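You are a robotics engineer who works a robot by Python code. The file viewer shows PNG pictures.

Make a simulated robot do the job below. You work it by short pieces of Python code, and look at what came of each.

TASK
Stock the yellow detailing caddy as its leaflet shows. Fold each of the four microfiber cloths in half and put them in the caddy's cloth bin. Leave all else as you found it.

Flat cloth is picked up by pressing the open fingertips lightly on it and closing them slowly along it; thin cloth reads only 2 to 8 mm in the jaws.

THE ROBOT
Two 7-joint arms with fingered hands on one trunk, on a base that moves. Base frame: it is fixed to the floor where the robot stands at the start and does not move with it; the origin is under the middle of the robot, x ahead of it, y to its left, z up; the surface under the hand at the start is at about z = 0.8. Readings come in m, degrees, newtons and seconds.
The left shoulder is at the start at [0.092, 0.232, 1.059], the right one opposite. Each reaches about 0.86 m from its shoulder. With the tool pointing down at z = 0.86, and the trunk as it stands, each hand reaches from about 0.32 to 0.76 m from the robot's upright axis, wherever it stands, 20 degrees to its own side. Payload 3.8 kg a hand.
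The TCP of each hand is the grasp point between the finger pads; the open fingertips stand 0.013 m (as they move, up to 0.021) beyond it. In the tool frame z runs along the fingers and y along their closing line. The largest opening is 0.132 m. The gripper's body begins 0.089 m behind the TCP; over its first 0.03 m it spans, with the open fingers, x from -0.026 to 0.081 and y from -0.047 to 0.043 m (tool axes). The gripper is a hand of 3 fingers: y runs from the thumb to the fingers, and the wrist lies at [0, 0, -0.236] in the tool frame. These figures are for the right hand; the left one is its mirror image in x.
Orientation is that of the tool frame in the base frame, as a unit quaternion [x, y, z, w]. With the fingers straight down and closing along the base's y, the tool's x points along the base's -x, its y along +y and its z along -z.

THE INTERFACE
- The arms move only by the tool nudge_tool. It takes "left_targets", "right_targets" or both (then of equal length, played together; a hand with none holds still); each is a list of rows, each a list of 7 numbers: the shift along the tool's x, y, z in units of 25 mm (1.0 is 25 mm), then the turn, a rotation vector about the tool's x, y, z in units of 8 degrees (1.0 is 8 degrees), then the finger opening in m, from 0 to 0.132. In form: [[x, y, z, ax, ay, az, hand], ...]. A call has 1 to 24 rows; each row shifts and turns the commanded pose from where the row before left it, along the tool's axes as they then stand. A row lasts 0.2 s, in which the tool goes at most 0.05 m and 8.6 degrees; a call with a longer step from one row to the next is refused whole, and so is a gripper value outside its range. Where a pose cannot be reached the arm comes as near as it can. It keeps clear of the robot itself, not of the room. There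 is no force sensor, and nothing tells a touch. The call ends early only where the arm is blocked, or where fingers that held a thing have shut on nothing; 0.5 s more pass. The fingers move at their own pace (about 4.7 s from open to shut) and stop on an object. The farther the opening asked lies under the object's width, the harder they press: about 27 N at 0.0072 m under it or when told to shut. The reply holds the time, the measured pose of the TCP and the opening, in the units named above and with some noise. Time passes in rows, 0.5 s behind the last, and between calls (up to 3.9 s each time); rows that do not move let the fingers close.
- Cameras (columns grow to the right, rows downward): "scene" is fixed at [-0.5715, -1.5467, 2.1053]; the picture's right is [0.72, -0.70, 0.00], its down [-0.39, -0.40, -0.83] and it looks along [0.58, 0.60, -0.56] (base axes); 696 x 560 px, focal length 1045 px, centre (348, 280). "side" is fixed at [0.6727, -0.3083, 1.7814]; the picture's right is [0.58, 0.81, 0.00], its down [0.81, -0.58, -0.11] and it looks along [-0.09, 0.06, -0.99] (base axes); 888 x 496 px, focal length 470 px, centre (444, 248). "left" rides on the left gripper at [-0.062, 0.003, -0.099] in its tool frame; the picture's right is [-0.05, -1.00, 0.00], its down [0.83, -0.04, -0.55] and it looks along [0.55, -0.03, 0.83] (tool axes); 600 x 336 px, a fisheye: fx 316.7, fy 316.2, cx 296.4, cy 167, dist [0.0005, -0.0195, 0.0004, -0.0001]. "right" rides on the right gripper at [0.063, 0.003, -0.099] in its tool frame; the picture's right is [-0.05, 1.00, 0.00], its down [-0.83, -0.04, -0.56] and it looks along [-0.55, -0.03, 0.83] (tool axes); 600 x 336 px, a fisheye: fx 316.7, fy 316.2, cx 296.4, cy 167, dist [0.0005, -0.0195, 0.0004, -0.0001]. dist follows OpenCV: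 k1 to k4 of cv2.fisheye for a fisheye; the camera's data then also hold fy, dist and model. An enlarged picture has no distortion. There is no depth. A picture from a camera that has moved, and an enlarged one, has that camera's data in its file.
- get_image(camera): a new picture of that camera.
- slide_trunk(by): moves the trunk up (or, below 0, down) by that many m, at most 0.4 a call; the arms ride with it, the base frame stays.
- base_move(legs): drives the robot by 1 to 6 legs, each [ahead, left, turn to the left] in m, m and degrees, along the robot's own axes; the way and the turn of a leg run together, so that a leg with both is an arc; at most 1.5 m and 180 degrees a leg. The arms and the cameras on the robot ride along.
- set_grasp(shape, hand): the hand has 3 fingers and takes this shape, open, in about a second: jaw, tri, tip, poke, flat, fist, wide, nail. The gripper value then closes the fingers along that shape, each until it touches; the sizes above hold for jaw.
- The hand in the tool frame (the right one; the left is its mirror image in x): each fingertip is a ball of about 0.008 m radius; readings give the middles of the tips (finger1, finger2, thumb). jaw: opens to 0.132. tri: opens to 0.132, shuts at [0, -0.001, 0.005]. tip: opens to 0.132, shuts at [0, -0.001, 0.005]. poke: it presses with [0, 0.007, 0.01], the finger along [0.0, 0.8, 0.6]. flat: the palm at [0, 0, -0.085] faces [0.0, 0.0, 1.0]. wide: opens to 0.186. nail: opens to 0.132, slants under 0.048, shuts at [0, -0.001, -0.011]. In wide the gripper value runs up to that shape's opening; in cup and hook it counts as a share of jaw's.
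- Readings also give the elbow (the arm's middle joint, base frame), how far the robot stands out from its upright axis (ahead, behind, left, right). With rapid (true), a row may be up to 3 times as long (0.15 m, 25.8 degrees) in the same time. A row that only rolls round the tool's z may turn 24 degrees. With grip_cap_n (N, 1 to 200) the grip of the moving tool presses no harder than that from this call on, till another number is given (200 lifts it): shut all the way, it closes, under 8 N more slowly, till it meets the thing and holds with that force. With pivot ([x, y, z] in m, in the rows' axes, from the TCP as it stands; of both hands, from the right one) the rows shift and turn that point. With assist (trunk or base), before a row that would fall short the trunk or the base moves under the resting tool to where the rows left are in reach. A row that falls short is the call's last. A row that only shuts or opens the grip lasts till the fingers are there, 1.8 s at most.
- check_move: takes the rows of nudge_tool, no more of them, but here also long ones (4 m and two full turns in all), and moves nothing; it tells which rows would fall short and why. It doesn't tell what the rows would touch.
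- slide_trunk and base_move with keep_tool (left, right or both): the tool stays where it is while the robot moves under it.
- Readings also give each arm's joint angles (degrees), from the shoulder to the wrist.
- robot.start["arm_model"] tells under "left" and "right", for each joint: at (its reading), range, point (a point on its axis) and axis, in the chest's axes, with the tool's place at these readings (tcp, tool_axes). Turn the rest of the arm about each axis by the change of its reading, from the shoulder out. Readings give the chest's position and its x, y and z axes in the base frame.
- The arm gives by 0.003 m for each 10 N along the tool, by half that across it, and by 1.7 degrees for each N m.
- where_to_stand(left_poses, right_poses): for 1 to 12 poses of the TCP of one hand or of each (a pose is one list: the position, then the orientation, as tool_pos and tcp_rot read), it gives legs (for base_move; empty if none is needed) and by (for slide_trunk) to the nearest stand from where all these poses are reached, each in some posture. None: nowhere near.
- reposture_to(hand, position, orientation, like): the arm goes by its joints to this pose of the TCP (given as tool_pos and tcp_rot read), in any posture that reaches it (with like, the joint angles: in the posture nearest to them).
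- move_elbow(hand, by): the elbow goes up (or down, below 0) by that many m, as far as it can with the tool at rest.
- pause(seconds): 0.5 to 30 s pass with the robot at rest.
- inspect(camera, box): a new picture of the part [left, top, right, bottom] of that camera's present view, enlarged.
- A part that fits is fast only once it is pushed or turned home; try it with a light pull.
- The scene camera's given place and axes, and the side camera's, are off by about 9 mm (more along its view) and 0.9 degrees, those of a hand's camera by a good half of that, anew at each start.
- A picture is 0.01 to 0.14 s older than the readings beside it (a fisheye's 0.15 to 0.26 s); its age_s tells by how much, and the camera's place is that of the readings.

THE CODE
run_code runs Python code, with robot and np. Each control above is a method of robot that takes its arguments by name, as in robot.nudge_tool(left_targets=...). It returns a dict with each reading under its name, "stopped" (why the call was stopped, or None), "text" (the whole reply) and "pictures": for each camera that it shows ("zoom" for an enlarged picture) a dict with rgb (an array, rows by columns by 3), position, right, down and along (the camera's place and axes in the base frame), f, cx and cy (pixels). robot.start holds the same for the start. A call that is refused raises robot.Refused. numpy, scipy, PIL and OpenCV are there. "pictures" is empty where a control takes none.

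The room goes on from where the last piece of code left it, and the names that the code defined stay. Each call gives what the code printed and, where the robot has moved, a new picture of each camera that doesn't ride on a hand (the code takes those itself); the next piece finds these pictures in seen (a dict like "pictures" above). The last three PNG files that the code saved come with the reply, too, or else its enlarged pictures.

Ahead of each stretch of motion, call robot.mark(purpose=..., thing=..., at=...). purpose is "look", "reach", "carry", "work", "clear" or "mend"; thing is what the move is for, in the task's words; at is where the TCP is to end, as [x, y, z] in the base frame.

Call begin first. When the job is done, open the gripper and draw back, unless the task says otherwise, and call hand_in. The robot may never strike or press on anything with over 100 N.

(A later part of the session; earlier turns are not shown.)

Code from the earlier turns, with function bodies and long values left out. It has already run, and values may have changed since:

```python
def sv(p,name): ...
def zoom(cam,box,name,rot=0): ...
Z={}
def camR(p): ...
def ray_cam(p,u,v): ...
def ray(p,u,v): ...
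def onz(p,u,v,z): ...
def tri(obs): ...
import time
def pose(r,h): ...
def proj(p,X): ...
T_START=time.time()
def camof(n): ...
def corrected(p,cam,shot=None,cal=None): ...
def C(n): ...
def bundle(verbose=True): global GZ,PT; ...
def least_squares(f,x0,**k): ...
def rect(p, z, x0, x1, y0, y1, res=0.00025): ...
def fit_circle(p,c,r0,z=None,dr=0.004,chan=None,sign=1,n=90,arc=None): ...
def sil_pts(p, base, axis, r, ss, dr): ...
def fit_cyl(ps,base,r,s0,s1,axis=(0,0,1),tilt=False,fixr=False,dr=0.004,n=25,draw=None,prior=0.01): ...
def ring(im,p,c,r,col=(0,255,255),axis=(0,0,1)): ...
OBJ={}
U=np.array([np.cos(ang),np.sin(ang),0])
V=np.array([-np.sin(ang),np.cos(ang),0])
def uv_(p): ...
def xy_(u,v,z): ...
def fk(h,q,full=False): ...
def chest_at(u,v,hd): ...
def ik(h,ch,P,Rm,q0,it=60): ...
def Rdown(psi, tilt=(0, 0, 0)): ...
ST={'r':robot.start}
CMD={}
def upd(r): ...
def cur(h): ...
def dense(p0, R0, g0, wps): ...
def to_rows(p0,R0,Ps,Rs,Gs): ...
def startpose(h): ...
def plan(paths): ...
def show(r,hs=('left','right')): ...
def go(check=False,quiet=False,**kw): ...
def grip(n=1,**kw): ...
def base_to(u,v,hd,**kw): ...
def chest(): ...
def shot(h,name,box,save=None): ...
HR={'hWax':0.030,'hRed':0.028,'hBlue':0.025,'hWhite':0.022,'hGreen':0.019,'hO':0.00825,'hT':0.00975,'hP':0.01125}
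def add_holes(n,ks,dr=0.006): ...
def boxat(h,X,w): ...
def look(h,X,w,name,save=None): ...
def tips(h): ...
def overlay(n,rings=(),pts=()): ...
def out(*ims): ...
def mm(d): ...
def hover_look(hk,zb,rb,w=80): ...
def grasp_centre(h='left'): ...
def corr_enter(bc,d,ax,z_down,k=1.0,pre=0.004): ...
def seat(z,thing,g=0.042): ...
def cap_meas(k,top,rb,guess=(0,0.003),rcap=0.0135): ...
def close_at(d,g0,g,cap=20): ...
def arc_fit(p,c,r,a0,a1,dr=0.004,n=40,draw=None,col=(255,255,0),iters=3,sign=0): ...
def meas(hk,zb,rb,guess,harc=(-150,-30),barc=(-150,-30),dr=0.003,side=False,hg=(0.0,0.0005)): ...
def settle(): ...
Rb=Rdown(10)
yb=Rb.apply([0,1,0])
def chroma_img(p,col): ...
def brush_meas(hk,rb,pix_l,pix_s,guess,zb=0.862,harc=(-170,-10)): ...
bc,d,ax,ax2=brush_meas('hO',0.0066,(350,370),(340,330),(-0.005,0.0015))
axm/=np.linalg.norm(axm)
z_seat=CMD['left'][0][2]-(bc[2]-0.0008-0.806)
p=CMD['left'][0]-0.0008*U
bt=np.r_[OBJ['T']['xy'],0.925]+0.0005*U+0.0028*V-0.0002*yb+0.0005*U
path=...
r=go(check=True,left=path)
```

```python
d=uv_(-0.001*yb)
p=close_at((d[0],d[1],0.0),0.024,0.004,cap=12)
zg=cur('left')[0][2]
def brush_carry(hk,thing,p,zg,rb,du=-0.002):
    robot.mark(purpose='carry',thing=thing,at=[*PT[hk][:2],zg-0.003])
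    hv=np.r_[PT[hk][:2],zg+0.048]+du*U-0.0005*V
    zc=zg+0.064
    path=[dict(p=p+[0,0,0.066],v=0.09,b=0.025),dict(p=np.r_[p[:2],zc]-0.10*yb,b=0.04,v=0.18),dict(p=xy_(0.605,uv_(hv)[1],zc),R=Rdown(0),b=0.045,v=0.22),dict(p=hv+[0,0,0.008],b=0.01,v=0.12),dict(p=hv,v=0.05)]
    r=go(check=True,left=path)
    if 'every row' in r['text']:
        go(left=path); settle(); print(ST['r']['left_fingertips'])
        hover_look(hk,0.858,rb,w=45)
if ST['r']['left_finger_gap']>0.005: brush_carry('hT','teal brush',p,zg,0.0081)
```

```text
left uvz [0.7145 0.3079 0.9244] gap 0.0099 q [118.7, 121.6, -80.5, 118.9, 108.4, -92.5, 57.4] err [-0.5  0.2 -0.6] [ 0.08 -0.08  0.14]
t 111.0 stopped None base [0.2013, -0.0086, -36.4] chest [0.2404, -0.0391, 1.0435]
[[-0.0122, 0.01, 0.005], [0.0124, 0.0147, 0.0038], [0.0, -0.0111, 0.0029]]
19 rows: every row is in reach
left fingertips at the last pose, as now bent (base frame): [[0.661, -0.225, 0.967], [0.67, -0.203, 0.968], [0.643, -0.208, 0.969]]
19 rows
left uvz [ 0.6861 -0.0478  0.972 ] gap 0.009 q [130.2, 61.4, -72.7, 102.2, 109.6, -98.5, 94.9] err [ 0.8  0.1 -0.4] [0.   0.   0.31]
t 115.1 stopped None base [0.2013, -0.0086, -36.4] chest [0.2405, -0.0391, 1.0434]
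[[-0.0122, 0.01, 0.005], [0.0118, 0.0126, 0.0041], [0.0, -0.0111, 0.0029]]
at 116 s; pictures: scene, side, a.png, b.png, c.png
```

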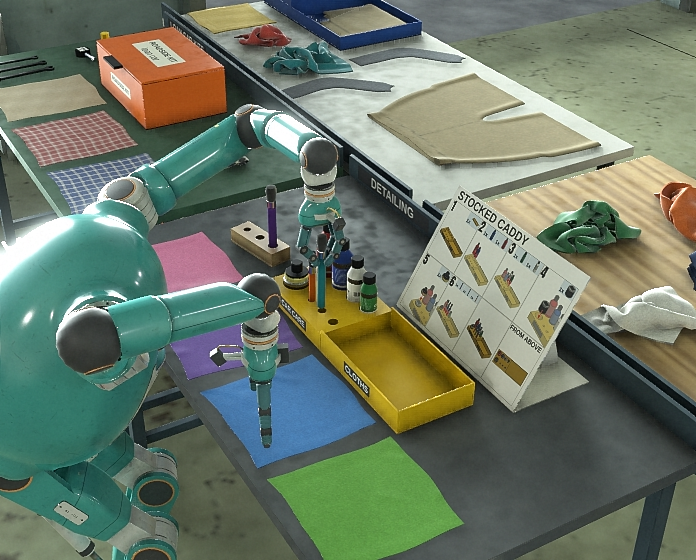

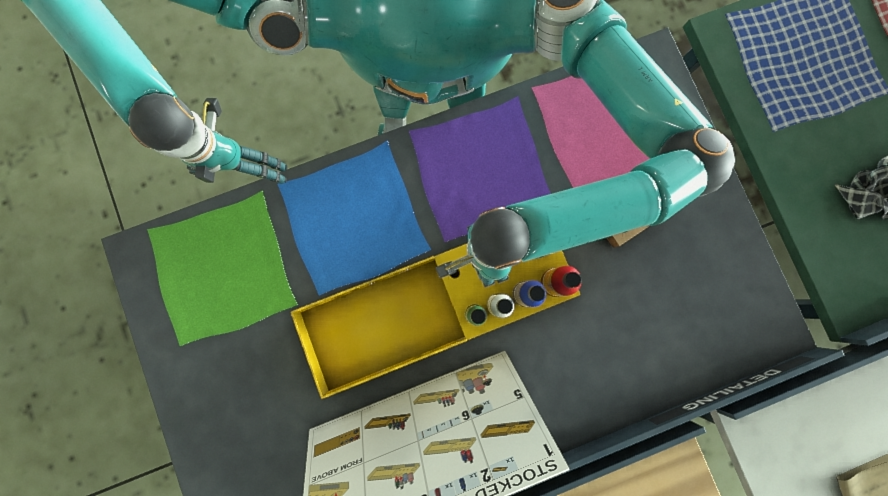

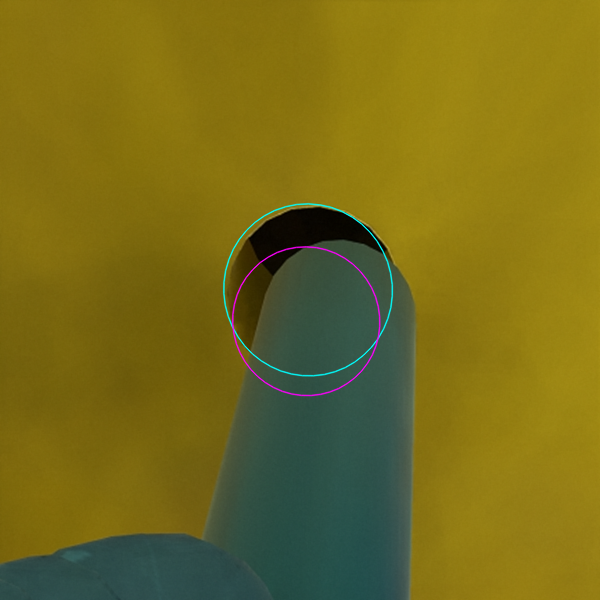

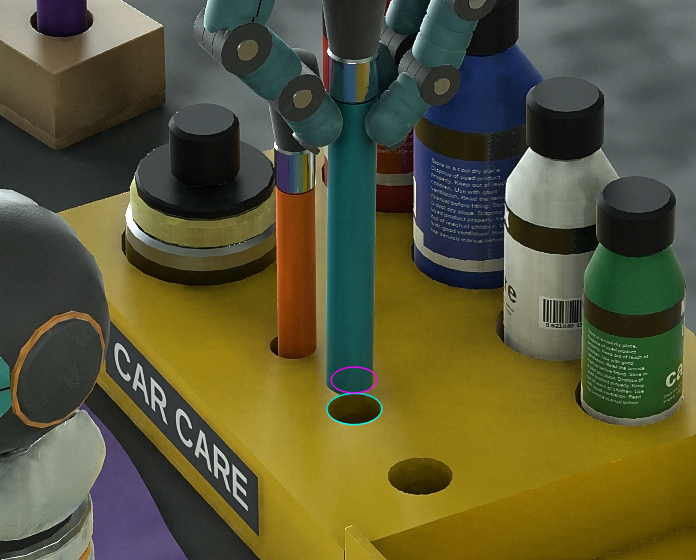

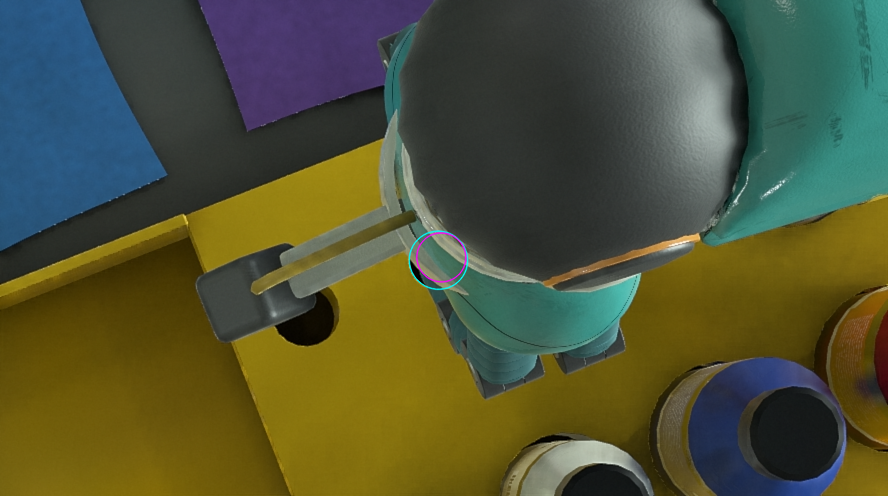

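```python
bc,d,ax,ax2=brush_meas('hT',0.0081,(340,300),(350,370),(-0.003,-0.001),zb=0.858,harc=(-125,-10))
```

```text
hole [-0.7  0.4  0. ] 0.03
foot-hole [-2.8 -1.8 13.4] [0.0, 0.0] 0.05 0.15
grasp r 0.0065 lean by grasp [2.7055 0.9171]
sil [-3.  -2.3 13.4] lean [1.9653 1.6785] 0.11928584368703019
at 116 s; pictures: a.png, b.png
```

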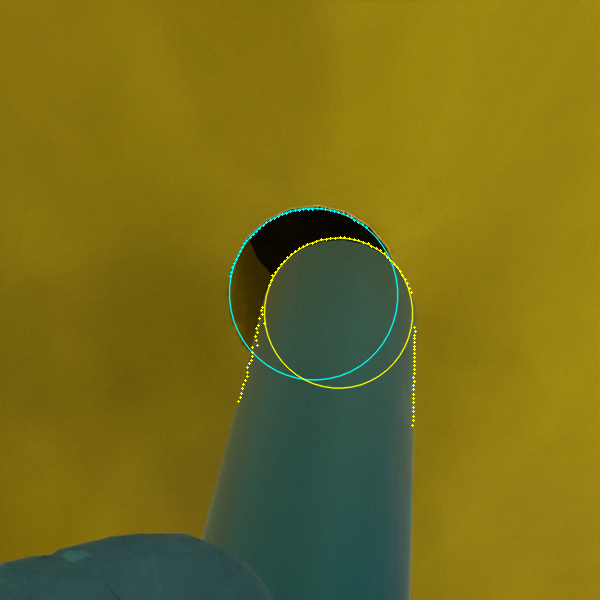

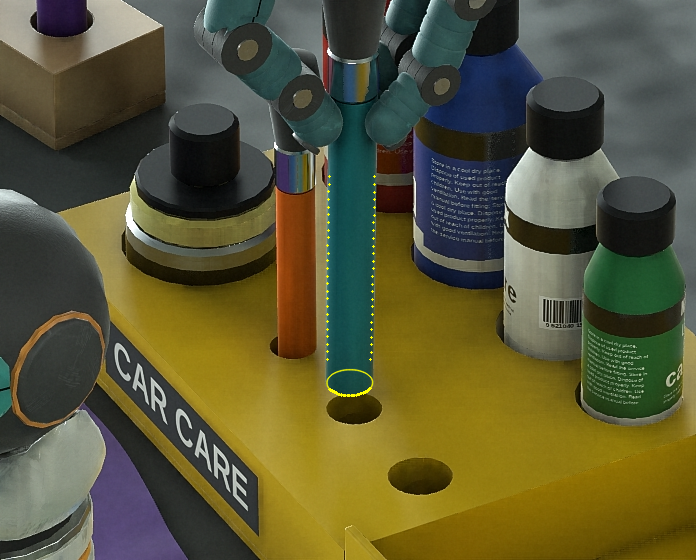

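```python
axm=(ax+2*ax2); axm/=np.linalg.norm(axm)
z_seat=CMD['left'][0][2]-(bc[2]-0.0008-0.806)
corr_enter(bc,d*[0.9,1,1],axm,d[2]+0.007,k=1,pre=d[2]-0.006)
look('left',PT['hT'],45,'la'); out(overlay('la')); print(z_seat)
```

```text
4 rows
left uvz [ 0.6835 -0.0489  0.9516] gap 0.009 q [129.2, 60.5, -74.0, 105.1, 106.4, -97.3, 97.5] err [ 0.2  0.3 -0.3] [-0.12 -0.13  0.38]
t 116.9 stopped None base [0.2013, -0.0086, -36.4] chest [0.2404, -0.0391, 1.0434]
[[-0.0122, 0.01, 0.005], [0.0118, 0.0126, 0.0041], [0.0, -0.0111, 0.0029]]
0.9202825317893093
at 117 s; pictures: scene, side, a.png
```

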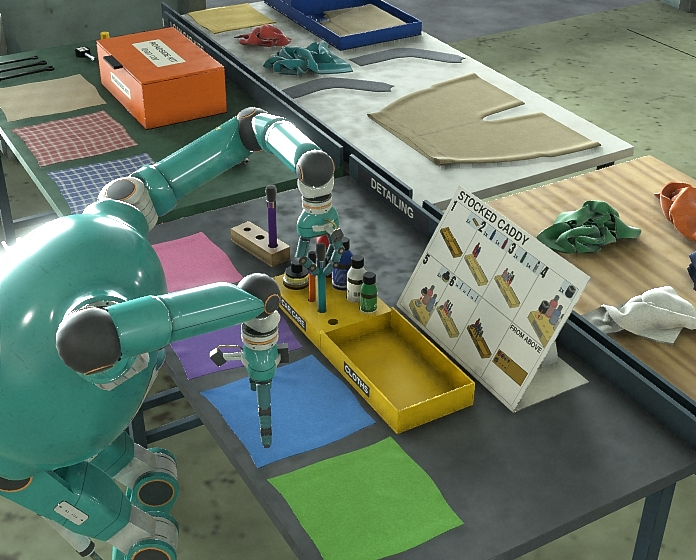

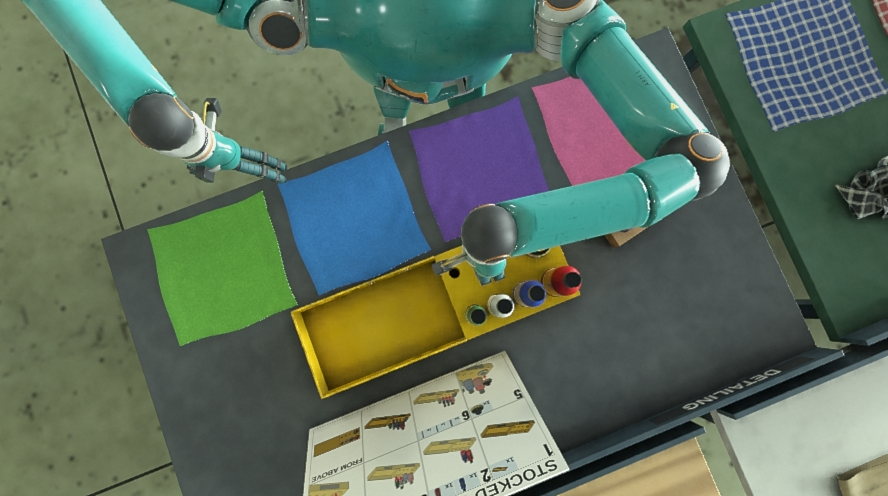

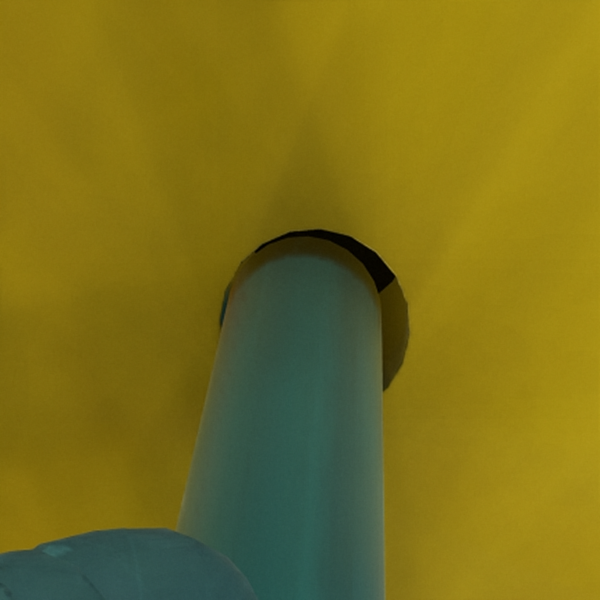

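```python
p=CMD['left'][0]-0.0009*U; p[2]=z_seat
go(left=[dict(p=p,v=0.05)])
robot.mark(purpose='clear',thing='teal brush',at=(p+[0,0,0.09]).tolist())
grip(left=0.033)
bp=np.r_[OBJ['P']['xy'],0.935]+0.0004*U+0.0038*V
path=[dict(p=np.r_[p[:2],1.025],g=0.037,v=0.16,b=0.025),dict(p=np.r_[bp[:2],1.045],R=Rb,g=0.042,b=0.025),dict(p=bp,v=0.1,g=0.039)]
r=go(check=True,left=path)
if 'every row' in r['text']:
    robot.mark(purpose='reach',thing='purple brush',at=bp.tolist())
    go(left=path)
    look('left',bp+[0,0,0.0],130,'la'); look('scene',bp,47,'sa'); look('scene',PT['hO']+[0,0,0.05],47,'sb')
    out(*[overlay(n,[(np.r_[OBJ['P']['xy'],0.93],0.0097),(np.r_[OBJ['P']['xy'],0.835],0.0097),(np.r_[PT['Ptop'][:2],0.9918],0.0097)],tips('left')) for n in ['la','sa','sb']])
```

```text
4 rows
left uvz [ 0.6835 -0.049   0.9218] gap 0.0093 q [127.3, 60.7, -76.5, 107.2, 104.1, -93.7, 98.2] err [ 0.9 -0.1  1.5] [-0.12 -0.13  0.38]
t 118.0 stopped None base [0.2013, -0.0086, -36.4] chest [0.2404, -0.0391, 1.0432]
left uvz [ 0.6834 -0.0488  0.9197] gap 0.0342 q [127.1, 60.6, -76.6, 107.3, 103.9, -93.5, 98.3] err [ 0.9  0.1 -0.6] [-0.12 -0.13  0.38]
t 119.1 stopped None base [0.2013, -0.0086, -36.4] chest [0.2405, -0.0392, 1.0431]
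18 rows: every row is in reach
left fingertips at the last pose, as now bent (base frame): [[0.79, 0.066, 0.93], [0.793, 0.09, 0.929], [0.742, 0.081, 0.93]]
18 rows
left uvz [0.7247 0.2612 0.9342] gap 0.0403 q [113.4, 114.0, -71.7, 118.0, 109.7, -93.5, 64.6] err [-1.   0.3 -0.8] [-0.01 -0.16 -0.26]
t 123.2 stopped None base [0.2013, -0.0086, -36.4] chest [0.2403, -0.0391, 1.0435]
at 123 s; pictures: scene, side, a.png, b.png, c.png
```

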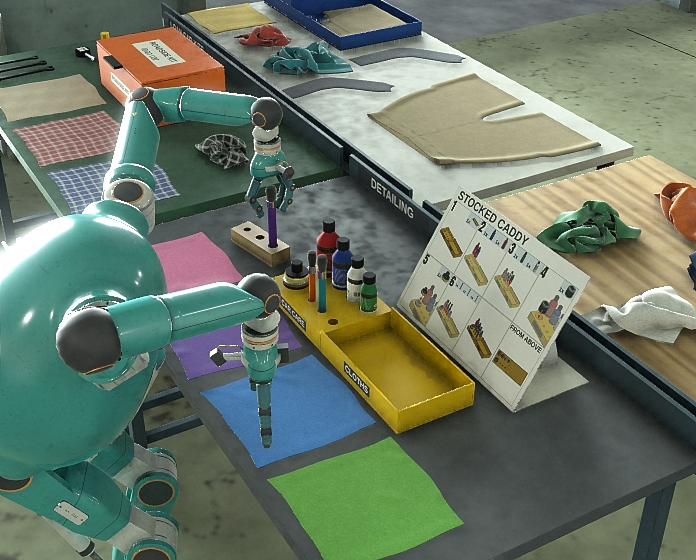

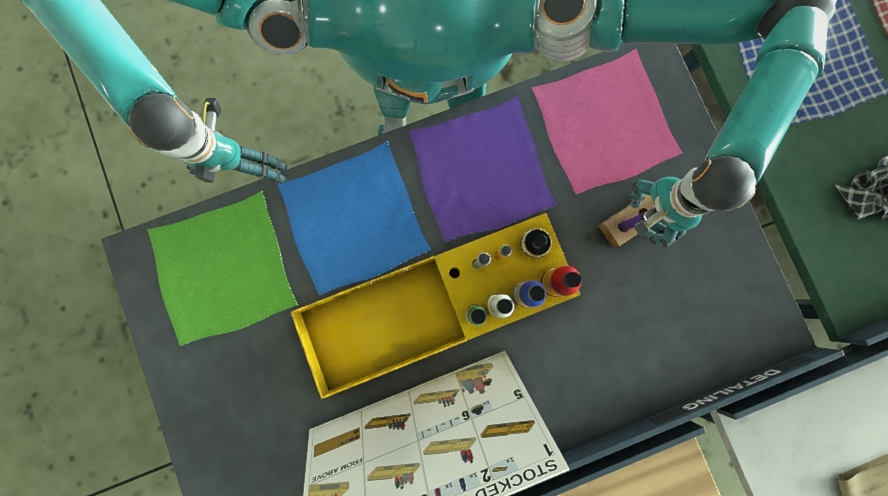

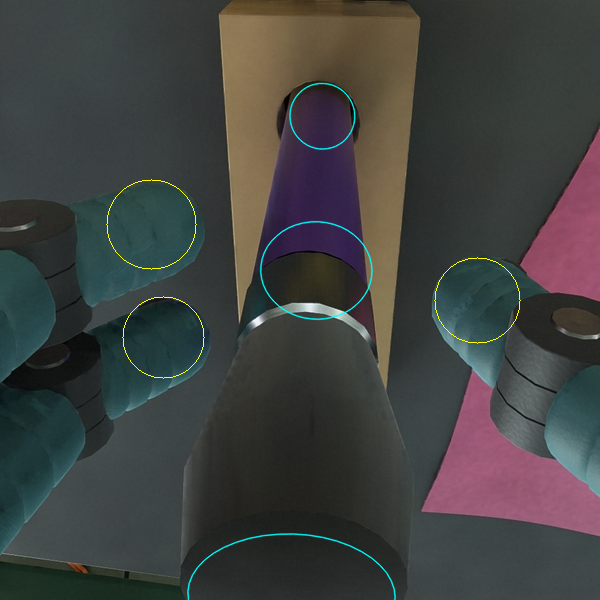

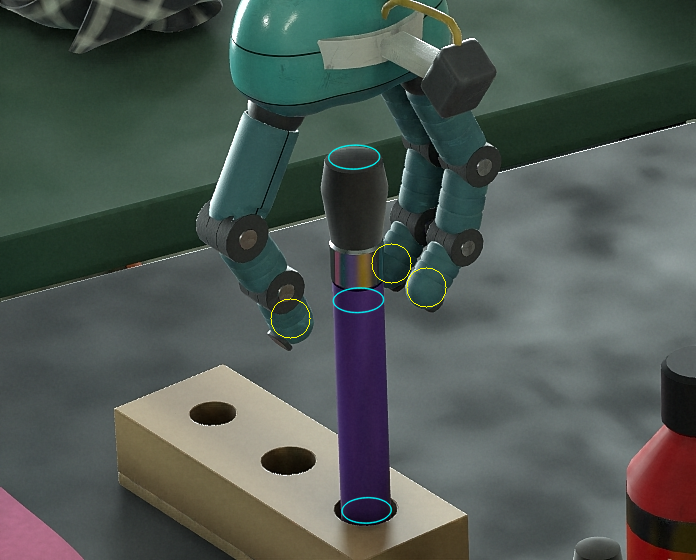

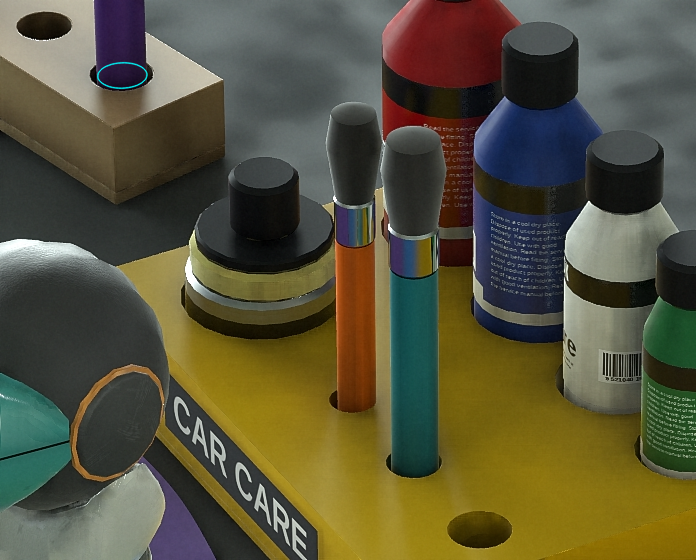

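```python
d=uv_(-0.003*Rb.apply([1,0,0])-0.0003*yb)
p=close_at((d[0],d[1],0.0),0.027,0.008,cap=12)
zg=cur('left')[0][2]
if ST['r']['left_finger_gap']>0.009: brush_carry('hP','purple brush',p,zg,0.0097,du=-0.001)
```

```text
left uvz [0.7259 0.2581 0.9341] gap 0.0138 q [113.4, 113.4, -71.6, 117.8, 109.6, -93.5, 65.0] err [-0.1  0.1 -0.9] [-0.17 -0.16 -0.1 ]
t 125.3 stopped None base [0.2013, -0.0086, -36.4] chest [0.2404, -0.0391, 1.0435]
[[-0.0113, 0.0124, 0.0042], [0.0114, 0.0148, 0.0042], [0.0002, -0.0133, 0.0029]]
19 rows: every row is in reach
left fingertips at the last pose, as now bent (base frame): [[0.652, -0.272, 0.978], [0.661, -0.249, 0.977], [0.63, -0.254, 0.979]]
19 rows
left uvz [ 0.6867 -0.0953  0.9817] gap 0.0122 q [129.6, 52.2, -68.9, 93.1, 106.7, -102.1, 95.7] err [ 0.7  0.5 -0.4] [-0.16  0.02  0.38]
t 129.5 stopped None base [0.2013, -0.0086, -36.4] chest [0.2406, -0.0393, 1.043]
[[-0.012, 0.0111, 0.0046], [0.0117, 0.0142, 0.005], [0.0003, -0.014, 0.0033]]
at 130 s; pictures: scene, side, a.png, b.png, c.png
```

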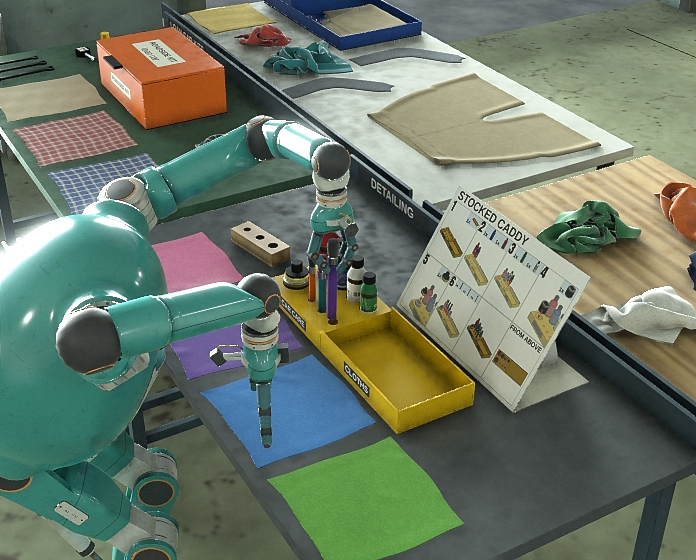

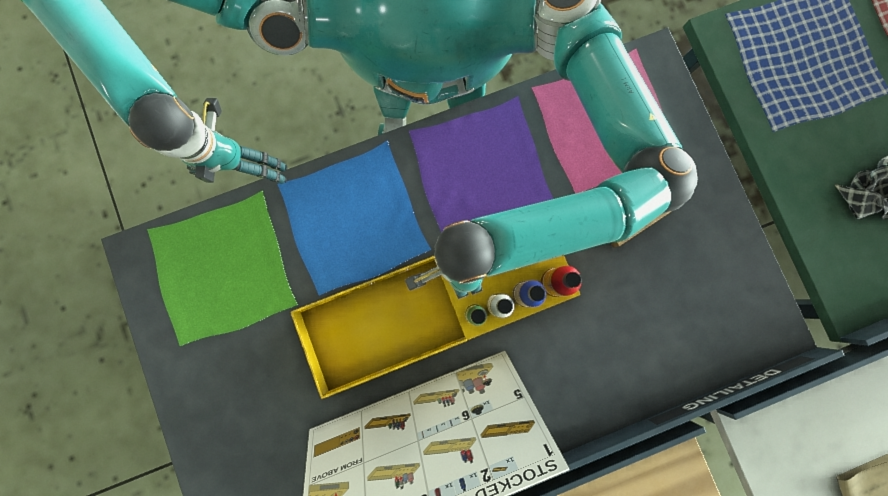

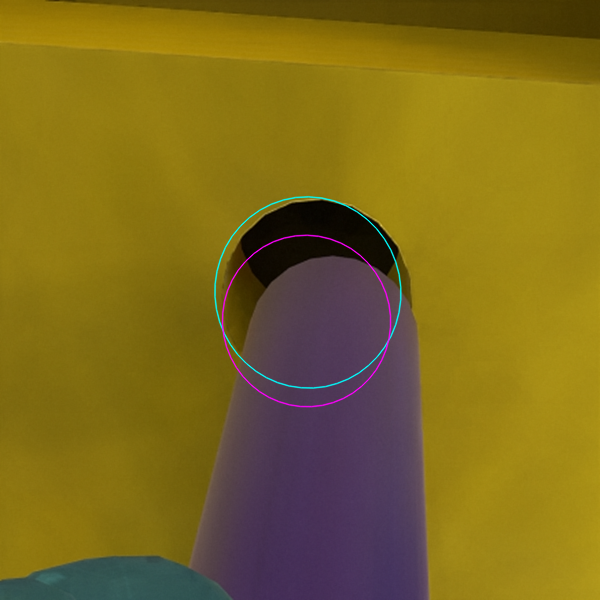

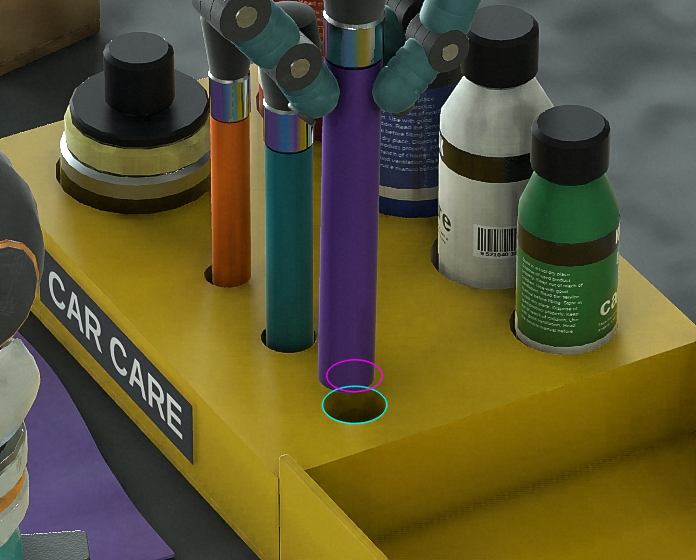

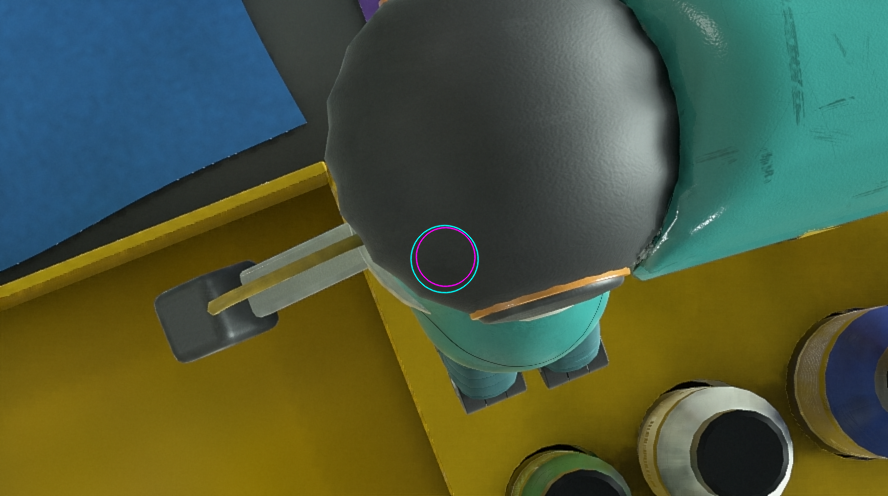

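```python
bc,d,ax,ax2=brush_meas('hP',0.0097,(335,320),(347,360),(-0.002,0.001),zb=0.858,harc=(-150,-20))
```

```text
hole [-1.1  0.4  0. ] 0.04
foot-hole [-2.1  1.7 11.7] [0.0, 0.0] 0.03 0.14
grasp r 0.0081 lean by grasp [ 2.15   -0.3247]
sil [-2.2  1.8 11.7] lean [1.5115 0.702 ] 0.15126094969733409
at 130 s; pictures: a.png, b.png
```

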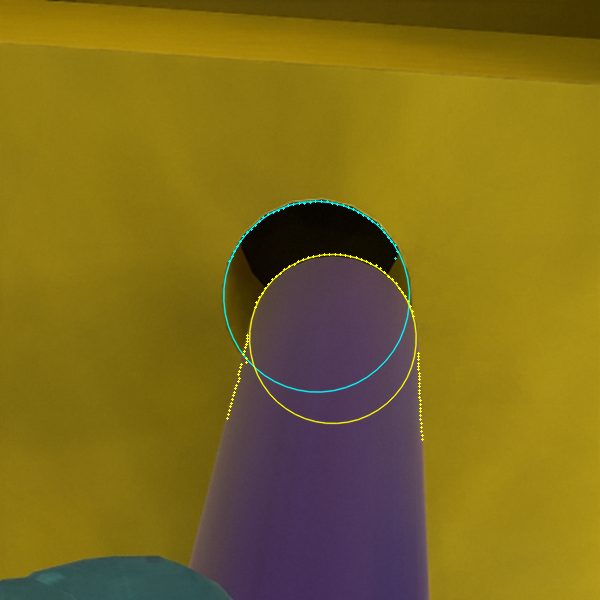

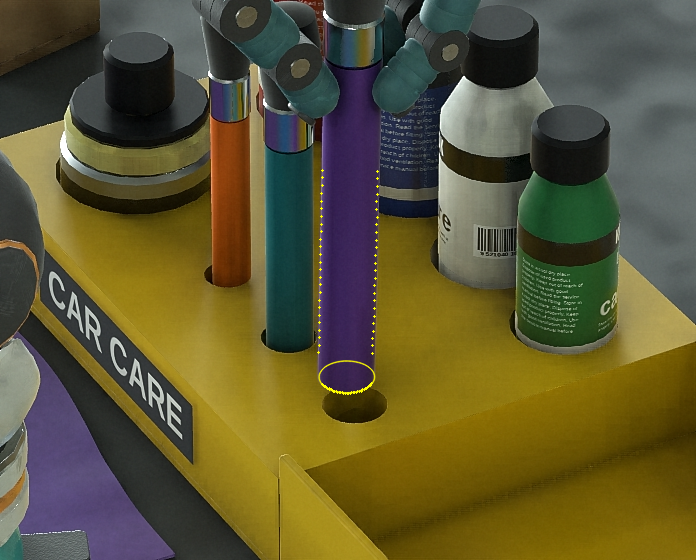

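```python
axm=(ax+2*ax2); axm/=np.linalg.norm(axm)
z_seat=CMD['left'][0][2]-(bc[2]-0.0008-0.8065)
corr_enter(bc,d*[0.85,1,1],axm,d[2]+0.007,k=1,pre=d[2]-0.006)
look('left',PT['hP'],45,'la')
if abs(cur('left')[0][2]-CMD['left'][0][2])>0.0012: out(overlay('la')); raise RuntimeError('touch')
p=CMD['left'][0]-0.0004*U; p[2]=z_seat
go(left=[dict(p=p,v=0.05)])
robot.mark(purpose='clear',thing='purple brush',at=(p+[0,0,0.09]).tolist())
grip(left=0.037)
look('scene',PT['hT']+[0,0,0.06],55,'sb'); out(overlay('la'),overlay('sb'))
print(time.time()-T_START)
```

```text
4 rows
left uvz [ 0.6843 -0.0984  0.963 ] gap 0.0122 q [129.1, 51.9, -71.1, 95.6, 104.8, -99.7, 96.9] err [ 0.1 -0.1 -0.4] [ 0.03  0.13 -0.03]
t 131.1 stopped None base [0.2013, -0.0086, -36.4] chest [0.2406, -0.0393, 1.0432]
[[-0.012, 0.0111, 0.0046], [0.0117, 0.0142, 0.005], [0.0003, -0.014, 0.0033]]
4 rows
left uvz [ 0.684  -0.0982  0.9322] gap 0.0122 q [126.0, 52.0, -72.0, 98.0, 102.3, -97.0, 97.9] err [0.2 0.1 0. ] [-0.06  0.06 -0.03]
t 132.2 stopped None base [0.2013, -0.0086, -36.4] chest [0.2405, -0.0392, 1.0433]
left uvz [ 0.684  -0.0983  0.9324] gap 0.0371 q [126.0, 52.0, -72.0, 98.0, 102.3, -97.0, 97.9] err [ 0.2 -0.   0.2] [-0.06  0.06 -0.03]
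t 133.4 stopped None base [0.2013, -0.0086, -36.4] chest [0.2405, -0.0392, 1.0433]
2742.757027387619
at 134 s; pictures: scene, side, a.png, b.png
```

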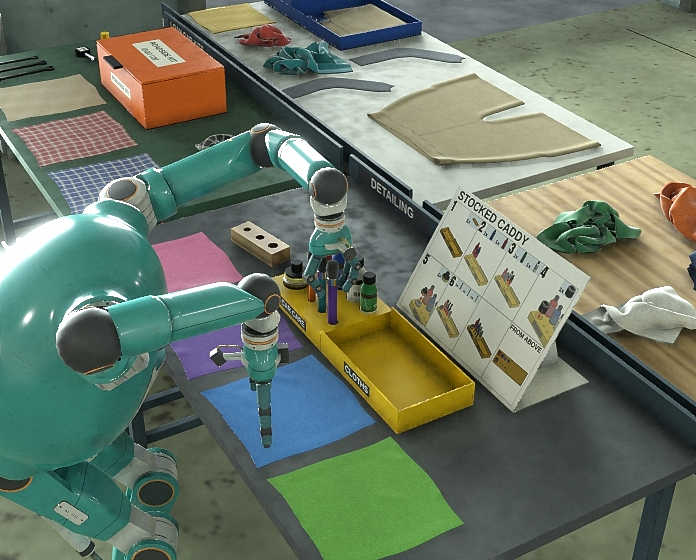

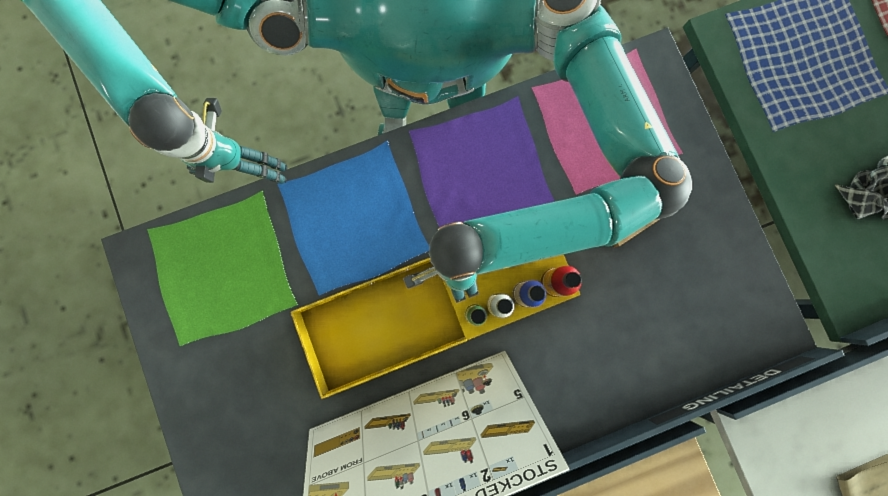

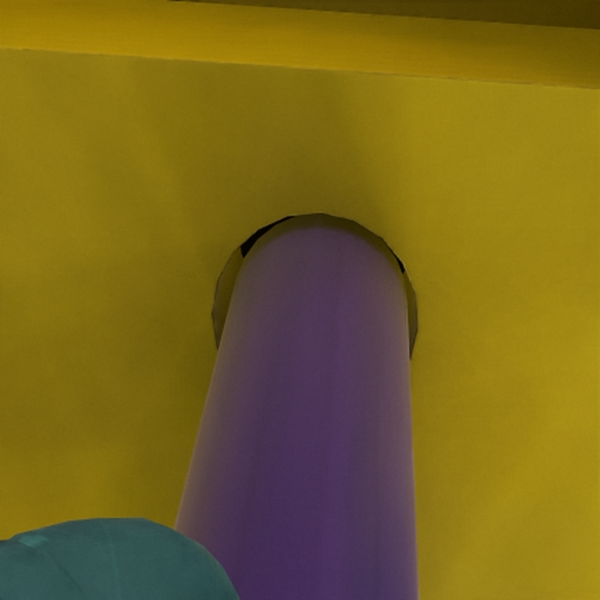

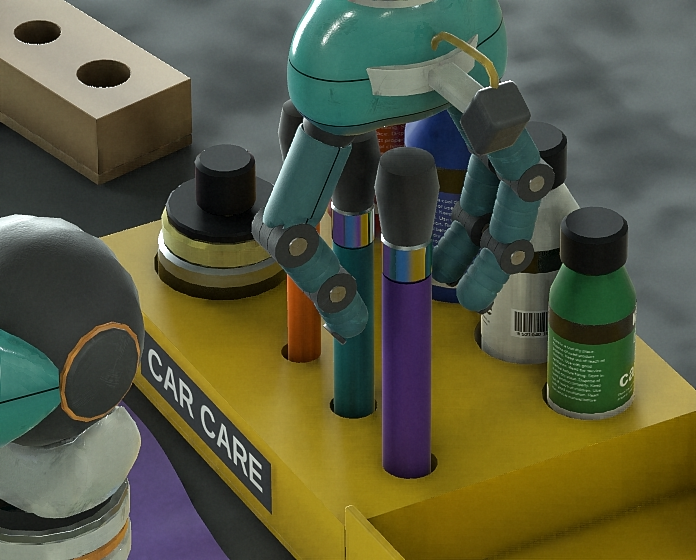

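```python
CL={}
for k,nm in [('k','pink'),('p','purple'),('b','blue'),('g','green')]:
    c={s:uv_(PT['c_'+k+s])[:2] for s in ['NL','NR','FL','FR']}; CL[nm]=c
    print(nm,'centre',np.mean(list(c.values()),0),'midL',(c['NL']+c['FL'])/2,'midR',(c['NR']+c['FR'])/2)
def both_margin(st,pts,hs=0.085):
    ch=chest_at(*st); res=[]
    for h,sg,ps,q0 in [('left',1,0,[120,70,-80,100,105,-90,60]),('right',-1,180,[100,70,-60,110,-80,85,50])]:
        q=q0
        for (u,v,z) in pts:
            q,e,m,el=ik(h,ch,xy_(u,v+sg*hs,z),Rdown(ps).as_matrix(),q,40); res.append((h[0],round(m-1000*e),q.round(0).tolist(),round(el[2],2)))
    return res
for st,pts in [((0.13,0.2,-14),[(0.501,0.331,0.815),(0.501,0.331,0.96)]),((0.13,0.28,-14),[(0.501,0.331,0.815)]),
  ((0.15,-0.25,-14),[(0.5,0.043,0.815),(0.5,-0.245,0.815),(0.498,-0.534,0.815),(0.77,-0.267,0.84),(0.68,-0.267,0.96)]),
  ((0.16,-0.18,-14),[(0.5,0.043,0.815),(0.5,-0.245,0.815),(0.498,-0.534,0.815),(0.77,-0.267,0.84),(0.8,-0.267,0.92)])]:
    print(st)
    for r_ in both_margin(st,pts): print('   ',r_)
```

```text
pink centre [0.5018 0.3316] midL [0.5026 0.4551] midR [0.501 0.208]
purple centre [0.5004 0.0435] midL [0.5076 0.1672] midR [ 0.4932 -0.0802]
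blue centre [ 0.4988 -0.2452] midL [ 0.4972 -0.121 ] midR [ 0.5003 -0.3693]
green centre [ 0.4974 -0.5342] midL [ 0.5024 -0.4099] midR [ 0.4925 -0.6585]
(0.13, 0.2, -14)
    ('l', 6, [110.0, 86.0, -78.0, 138.0, 94.0, -80.0, 77.0], np.float64(1.1))
    ('l', 13, [127.0, 89.0, -68.0, 131.0, 117.0, -96.0, 74.0], np.float64(1.15))
    ('r', 31, [125.0, 35.0, -84.0, 113.0, -84.0, 81.0, 104.0], np.float64(1.1))
    ('r', 26, [141.0, 40.0, -77.0, 107.0, -65.0, 89.0, 98.0], np.float64(1.19))
(0.13, 0.28, -14)
    ('l', 9, [117.0, 70.0, -82.0, 135.0, 94.0, -81.0, 91.0], np.float64(1.1))
    ('r', 19, [121.0, 49.0, -82.0, 125.0, -86.0, 81.0, 102.0], np.float64(1.09))
(0.15, -0.25, -14)
    ('l', 9, [96.0, 117.0, -76.0, 135.0, 98.0, -71.0, 41.0], np.float64(1.14))
    ('l', 9, [117.0, 60.0, -80.0, 135.0, 93.0, -83.0, 101.0], np.float64(1.09))
    ('l', 31, [129.0, 8.0, -81.0, 84.0, 96.0, -84.0, 103.0], np.float64(1.08))
    ('l', 27, [121.0, 41.0, -81.0, 67.0, 98.0, -88.0, 52.0], np.float64(1.08))
    ('l', 20, [134.0, 52.0, -80.0, 88.0, 109.0, -95.0, 66.0], np.float64(1.16))
    ('r', 29, [131.0, 6.0, -83.0, 81.0, -81.0, 82.0, 102.0], np.float64(1.09))
    ('r', 10, [122.0, 58.0, -85.0, 134.0, -86.0, 79.0, 102.0], np.float64(1.11))
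    ('r', 8, [99.0, 116.0, -78.0, 136.0, -82.0, 72.0, 44.0], np.float64(1.14))
    ('r', 29, [122.0, 46.0, -85.0, 70.0, -80.0, 86.0, 50.0], np.float64(1.09))
    ('r', 22, [136.0, 57.0, -85.0, 91.0, -69.0, 93.0, 63.0], np.float64(1.17))
(0.16, -0.18, -14)
    ('l', 1, [100.0, 108.0, -74.0, 143.0, 96.0, -75.0, 59.0], np.float64(1.13))
    ('l', 16, [122.0, 46.0, -82.0, 128.0, 94.0, -82.0, 109.0], np.float64(1.09))
    ('l', 17, [132.0, -6.0, -79.0, 64.0, 97.0, -85.0, 97.0], np.float64(1.07))
    ('l', 26, [123.0, 31.0, -80.0, 60.0, 97.0, -89.0, 56.0], np.float64(1.08))
    ('l', 18, [130.0, 25.0, -79.0, 41.0, 99.0, -97.0, 45.0], np.float64(1.12))
    ('r', 34, [129.0, 18.0, -83.0, 100.0, -83.0, 81.0, 108.0], np.float64(1.1))
    ('r', 2, [117.0, 73.0, -83.0, 142.0, -87.0, 79.0, 95.0], np.float64(1.1))
    ('r', 14, [94.0, 125.0, -80.0, 130.0, -79.0, 68.0, 27.0], np.float64(1.16))
    ('r', 29, [119.0, 57.0, -83.0, 78.0, -81.0, 86.0, 47.0], np.float64(1.09))
    ('r', 23, [130.0, 52.0, -88.0, 63.0, -73.0, 92.0, 39.0], np.float64(1.14))
at 134 s; pictures: none, as the robot has not moved
```

```python
p=CMD['left'][0]
robot.mark(purpose='clear',thing='purple brush',at=xy_(0.66,-0.098,1.025).tolist())
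go(left=[dict(p=np.r_[p[:2],1.022],g=0.044,v=0.16,b=0.012),dict(p=xy_(0.655,-0.098,1.028),R=Rdown(0),g=0.05)])
robot.mark(purpose='reach',thing='pink microfiber cloth',at=xy_(0.502,0.417,0.815).tolist())
base_to(0.12,0.18,-13.9)
def cloth_pts(nm,hs=0.085):
    c=CL[nm]; mL=(c['NL']+c['FL'])/2; mR=(c['NR']+c['FR'])/2; m=(mL+mR)/2; e=(mL-mR)/np.linalg.norm(mL-mR)
    return m+hs*e,m-hs*e,np.degrees(np.arctan2(-e[0],e[1]))
a,b,ps=cloth_pts('pink'); print(a,b,ps)
pl=[dict(p=xy_(*a,0.87),R=Rdown(ps),g=0.05,b=0.03),dict(p=xy_(*a,0.822),v=0.1)]
pr=[dict(p=xy_(*b,0.87),R=Rdown(180+ps),g=0.05,b=0.03),dict(p=xy_(*b,0.822),v=0.1)]
go(check=True,left=pl,right=pr)
look('scene',xy_(0.5,0.33,0.8),70,'sa'); look('scene',PT['hT']+[0,0,0.06],55,'sb'); out(overlay('sa'),overlay('sb'))
```

```text
6 rows
left uvz [ 0.6552 -0.0979  1.028 ] gap 0.0502 q [137.8, 51.8, -71.6, 93.1, 113.7, -103.0, 98.3] err [0.2 0.1 0. ] [ 0.07 -0.09 -0.1 ]
t 135.1 stopped None base [0.2013, -0.0086, -36.4] chest [0.2403, -0.0391, 1.0436]
left uvz [0.5951 0.226  1.0277] gap 0.0502 q [137.7, 51.9, -71.6, 93.1, 113.7, -103.0, 98.3]
right uvz [ 0.4528 -0.1503  0.9471] gap 0.1318 q [55.5, 133.3, -14.1, 132.5, -50.7, 75.9, 128.5]
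t 137.2 stopped None base [0.1654, 0.1405, -14.1] chest [0.2066, 0.1323, 1.0436]
base uv [0.1269 0.1761 0.    ]
[0.5023 0.4166] [0.5012 0.2466] -0.3712584872299031
19 rows: right hand would fall short: row 9, 10, 11, 12, 13, 14, 15, 16, 17, 18 (row 9: joint 2 at its end (1 is at the shoulder); short by 0.003 m and 1.0 degrees; the last pose is in reach with the trunk moved by -0.05 m; with assist the robot looks for a place from which the rows are in reach)
left fingertips at the last pose, as now bent (base frame): [[0.617, 0.264, 0.817], [0.622, 0.287, 0.817], [0.555, 0.292, 0.818]]
right fingertips at the last pose, as now bent (base frame): [[0.471, 0.126, 0.817], [0.476, 0.149, 0.817], [0.618, 0.101, 0.818]]
at 137 s; pictures: scene, side, a.png, b.png
```

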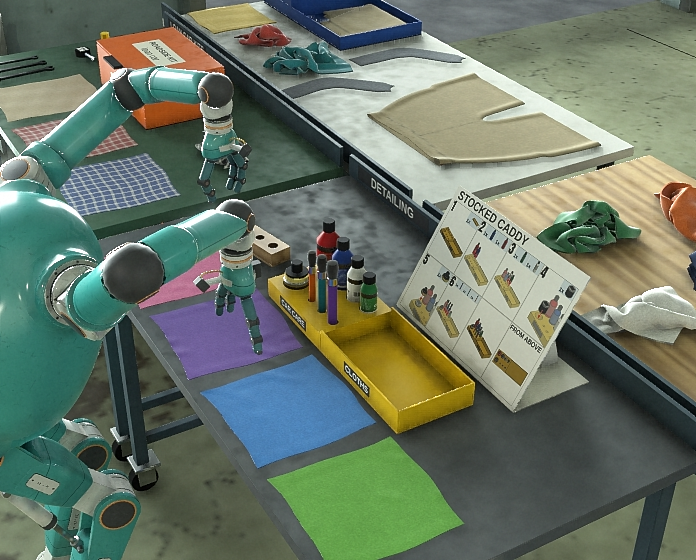

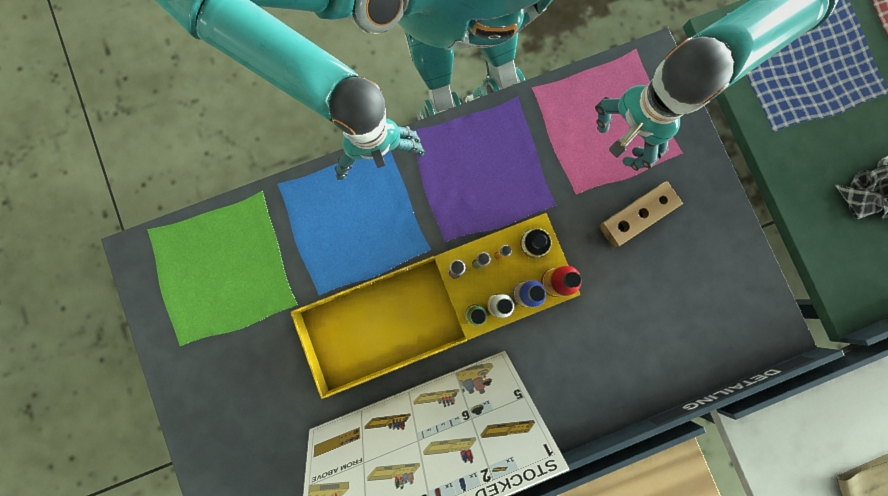

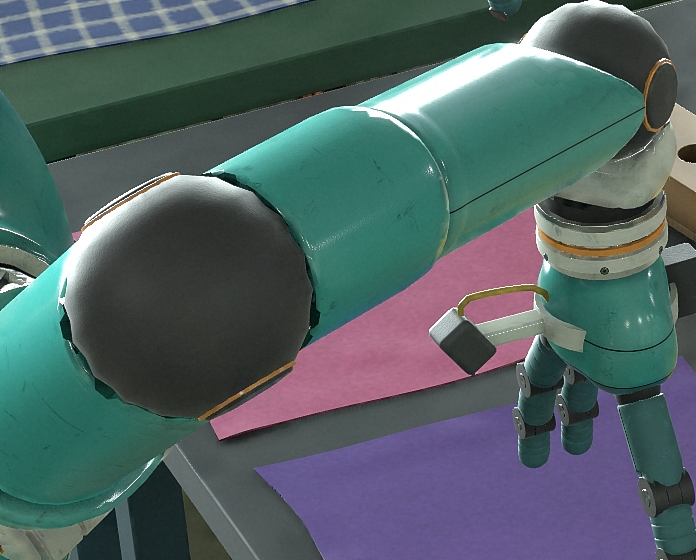

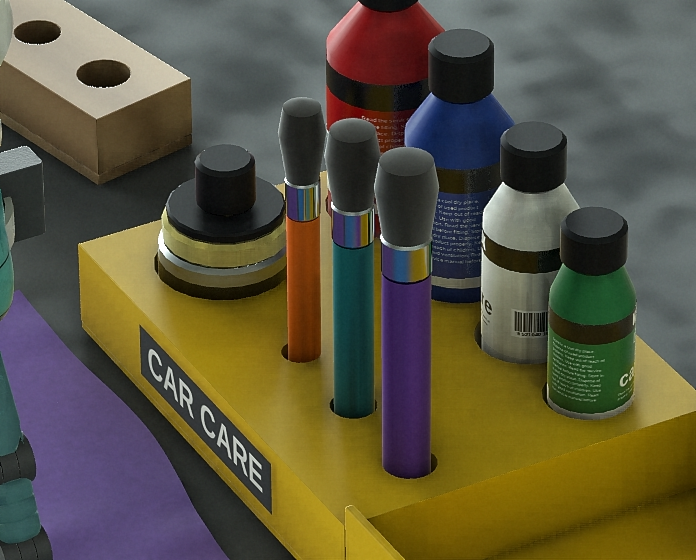

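```python
for via in [(0.56,-0.02,0.92),(0.57,0.1,0.9),(0.55,-0.1,0.86),(0.52,0.0,0.85)]:
    pr=[dict(p=xy_(*via),R=Rdown(125),g=0.09,b=0.1),dict(p=xy_(*b,0.86),R=Rdown(180+ps),g=0.05,b=0.03),dict(p=xy_(*b,0.822),v=0.1)]
    print(via); go(check=True,right=pr)
q0=np.array(ST['r']['right_joint angles'])
q1,e,m,el=ik('right',chest(),xy_(*b,0.88),Rdown(180+ps).as_matrix(),[125,35,-84,113,-84,81,104]); print(q1,e,m,el)
ch=chest()
for t in np.linspace(0,1,9):
    P,Q=fk('right',q0+(q1-q0)*t); print(uv_(ch[0]+ch[1]@P),uv_(ch[1]@Q[:,2]))
```

```text
(0.56, -0.02, 0.92)
19 rows: right hand would fall short: row 11, 12, 13, 14, 15, 16, 17, 18 (row 11: joint 2 at its end (1 is at the shoulder); short by 0.022 m and 5.0 degrees; the last pose is in reach with the trunk moved by -0.05 m; with assist the robot looks for a place from which the rows are in reach)
right fingertips at the last pose, as now bent (base frame): [[0.471, 0.126, 0.817], [0.477, 0.149, 0.817], [0.618, 0.101, 0.818]]
(0.57, 0.1, 0.9)
19 rows: right hand would fall short: row 8, 9, 10, 11, 12, 13, 14, 15, 16, 17, 18 (row 8: joint 2 at its end (1 is at the shoulder); short by 0.034 m and 5.0 degrees; the last pose is in reach with the trunk moved by -0.05 m; with assist the robot looks for a place from which the rows are in reach)
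right fingertips at the last pose, as now bent (base frame): [[0.471, 0.126, 0.817], [0.477, 0.149, 0.817], [0.618, 0.101, 0.818]]
(0.55, -0.1, 0.86)
19 rows: right hand would fall short: row 12, 13, 14, 15, 16, 17, 18 (row 12: joint 2 at its end (1 is at the shoulder); short by 0.019 m and 3.0 degrees; the last pose is in reach with the trunk moved by -0.05 m; with assist the robot looks for a place from which the rows are in reach)
right fingertips at the last pose, as now bent (base frame): [[0.471, 0.126, 0.817], [0.477, 0.149, 0.817], [0.618, 0.101, 0.818]]
(0.52, 0.0, 0.85)
19 rows: right hand would fall short: row 11, 12, 13, 14, 15, 16, 17, 18 (row 11: joint 2 at its end (1 is at the shoulder); short by 0.03 m and 7.0 degrees; the last pose is in reach with the trunk moved by -0.05 m; with assist the robot looks for a place from which the rows are in reach)
right fingertips at the last pose, as now bent (base frame): [[0.471, 0.126, 0.817], [0.477, 0.149, 0.817], [0.618, 0.101, 0.818]]
[134.4399  33.4654 -82.3367 105.9567 -74.3956  82.285  100.2432] 1.8875832159447664e-16 32.71504416462105 [ 0.4966 -0.1741  1.1484]
[ 0.4523 -0.1501  0.9467] [-0.006   0.0012 -1.    ]
[ 0.4813 -0.1302  0.9364] [ 0.0257  0.1804 -0.9833]
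[ 0.5094 -0.0943  0.9251] [ 0.0156  0.322  -0.9466]
[ 0.5325 -0.043   0.9162] [-0.0305  0.4117 -0.9108]
[0.5461 0.0198 0.9106] [-0.095   0.4396 -0.8931]
[0.547  0.0872 0.9069] [-0.1517  0.4024 -0.9028]
[0.5362 0.1516 0.902 ] [-0.1705  0.3056 -0.9368]
[0.5183 0.206  0.8932] [-0.1247  0.1637 -0.9786]
[0.5013 0.2466 0.88  ] [ 0. -0. -1.]
at 137 s; pictures: scene, side
```

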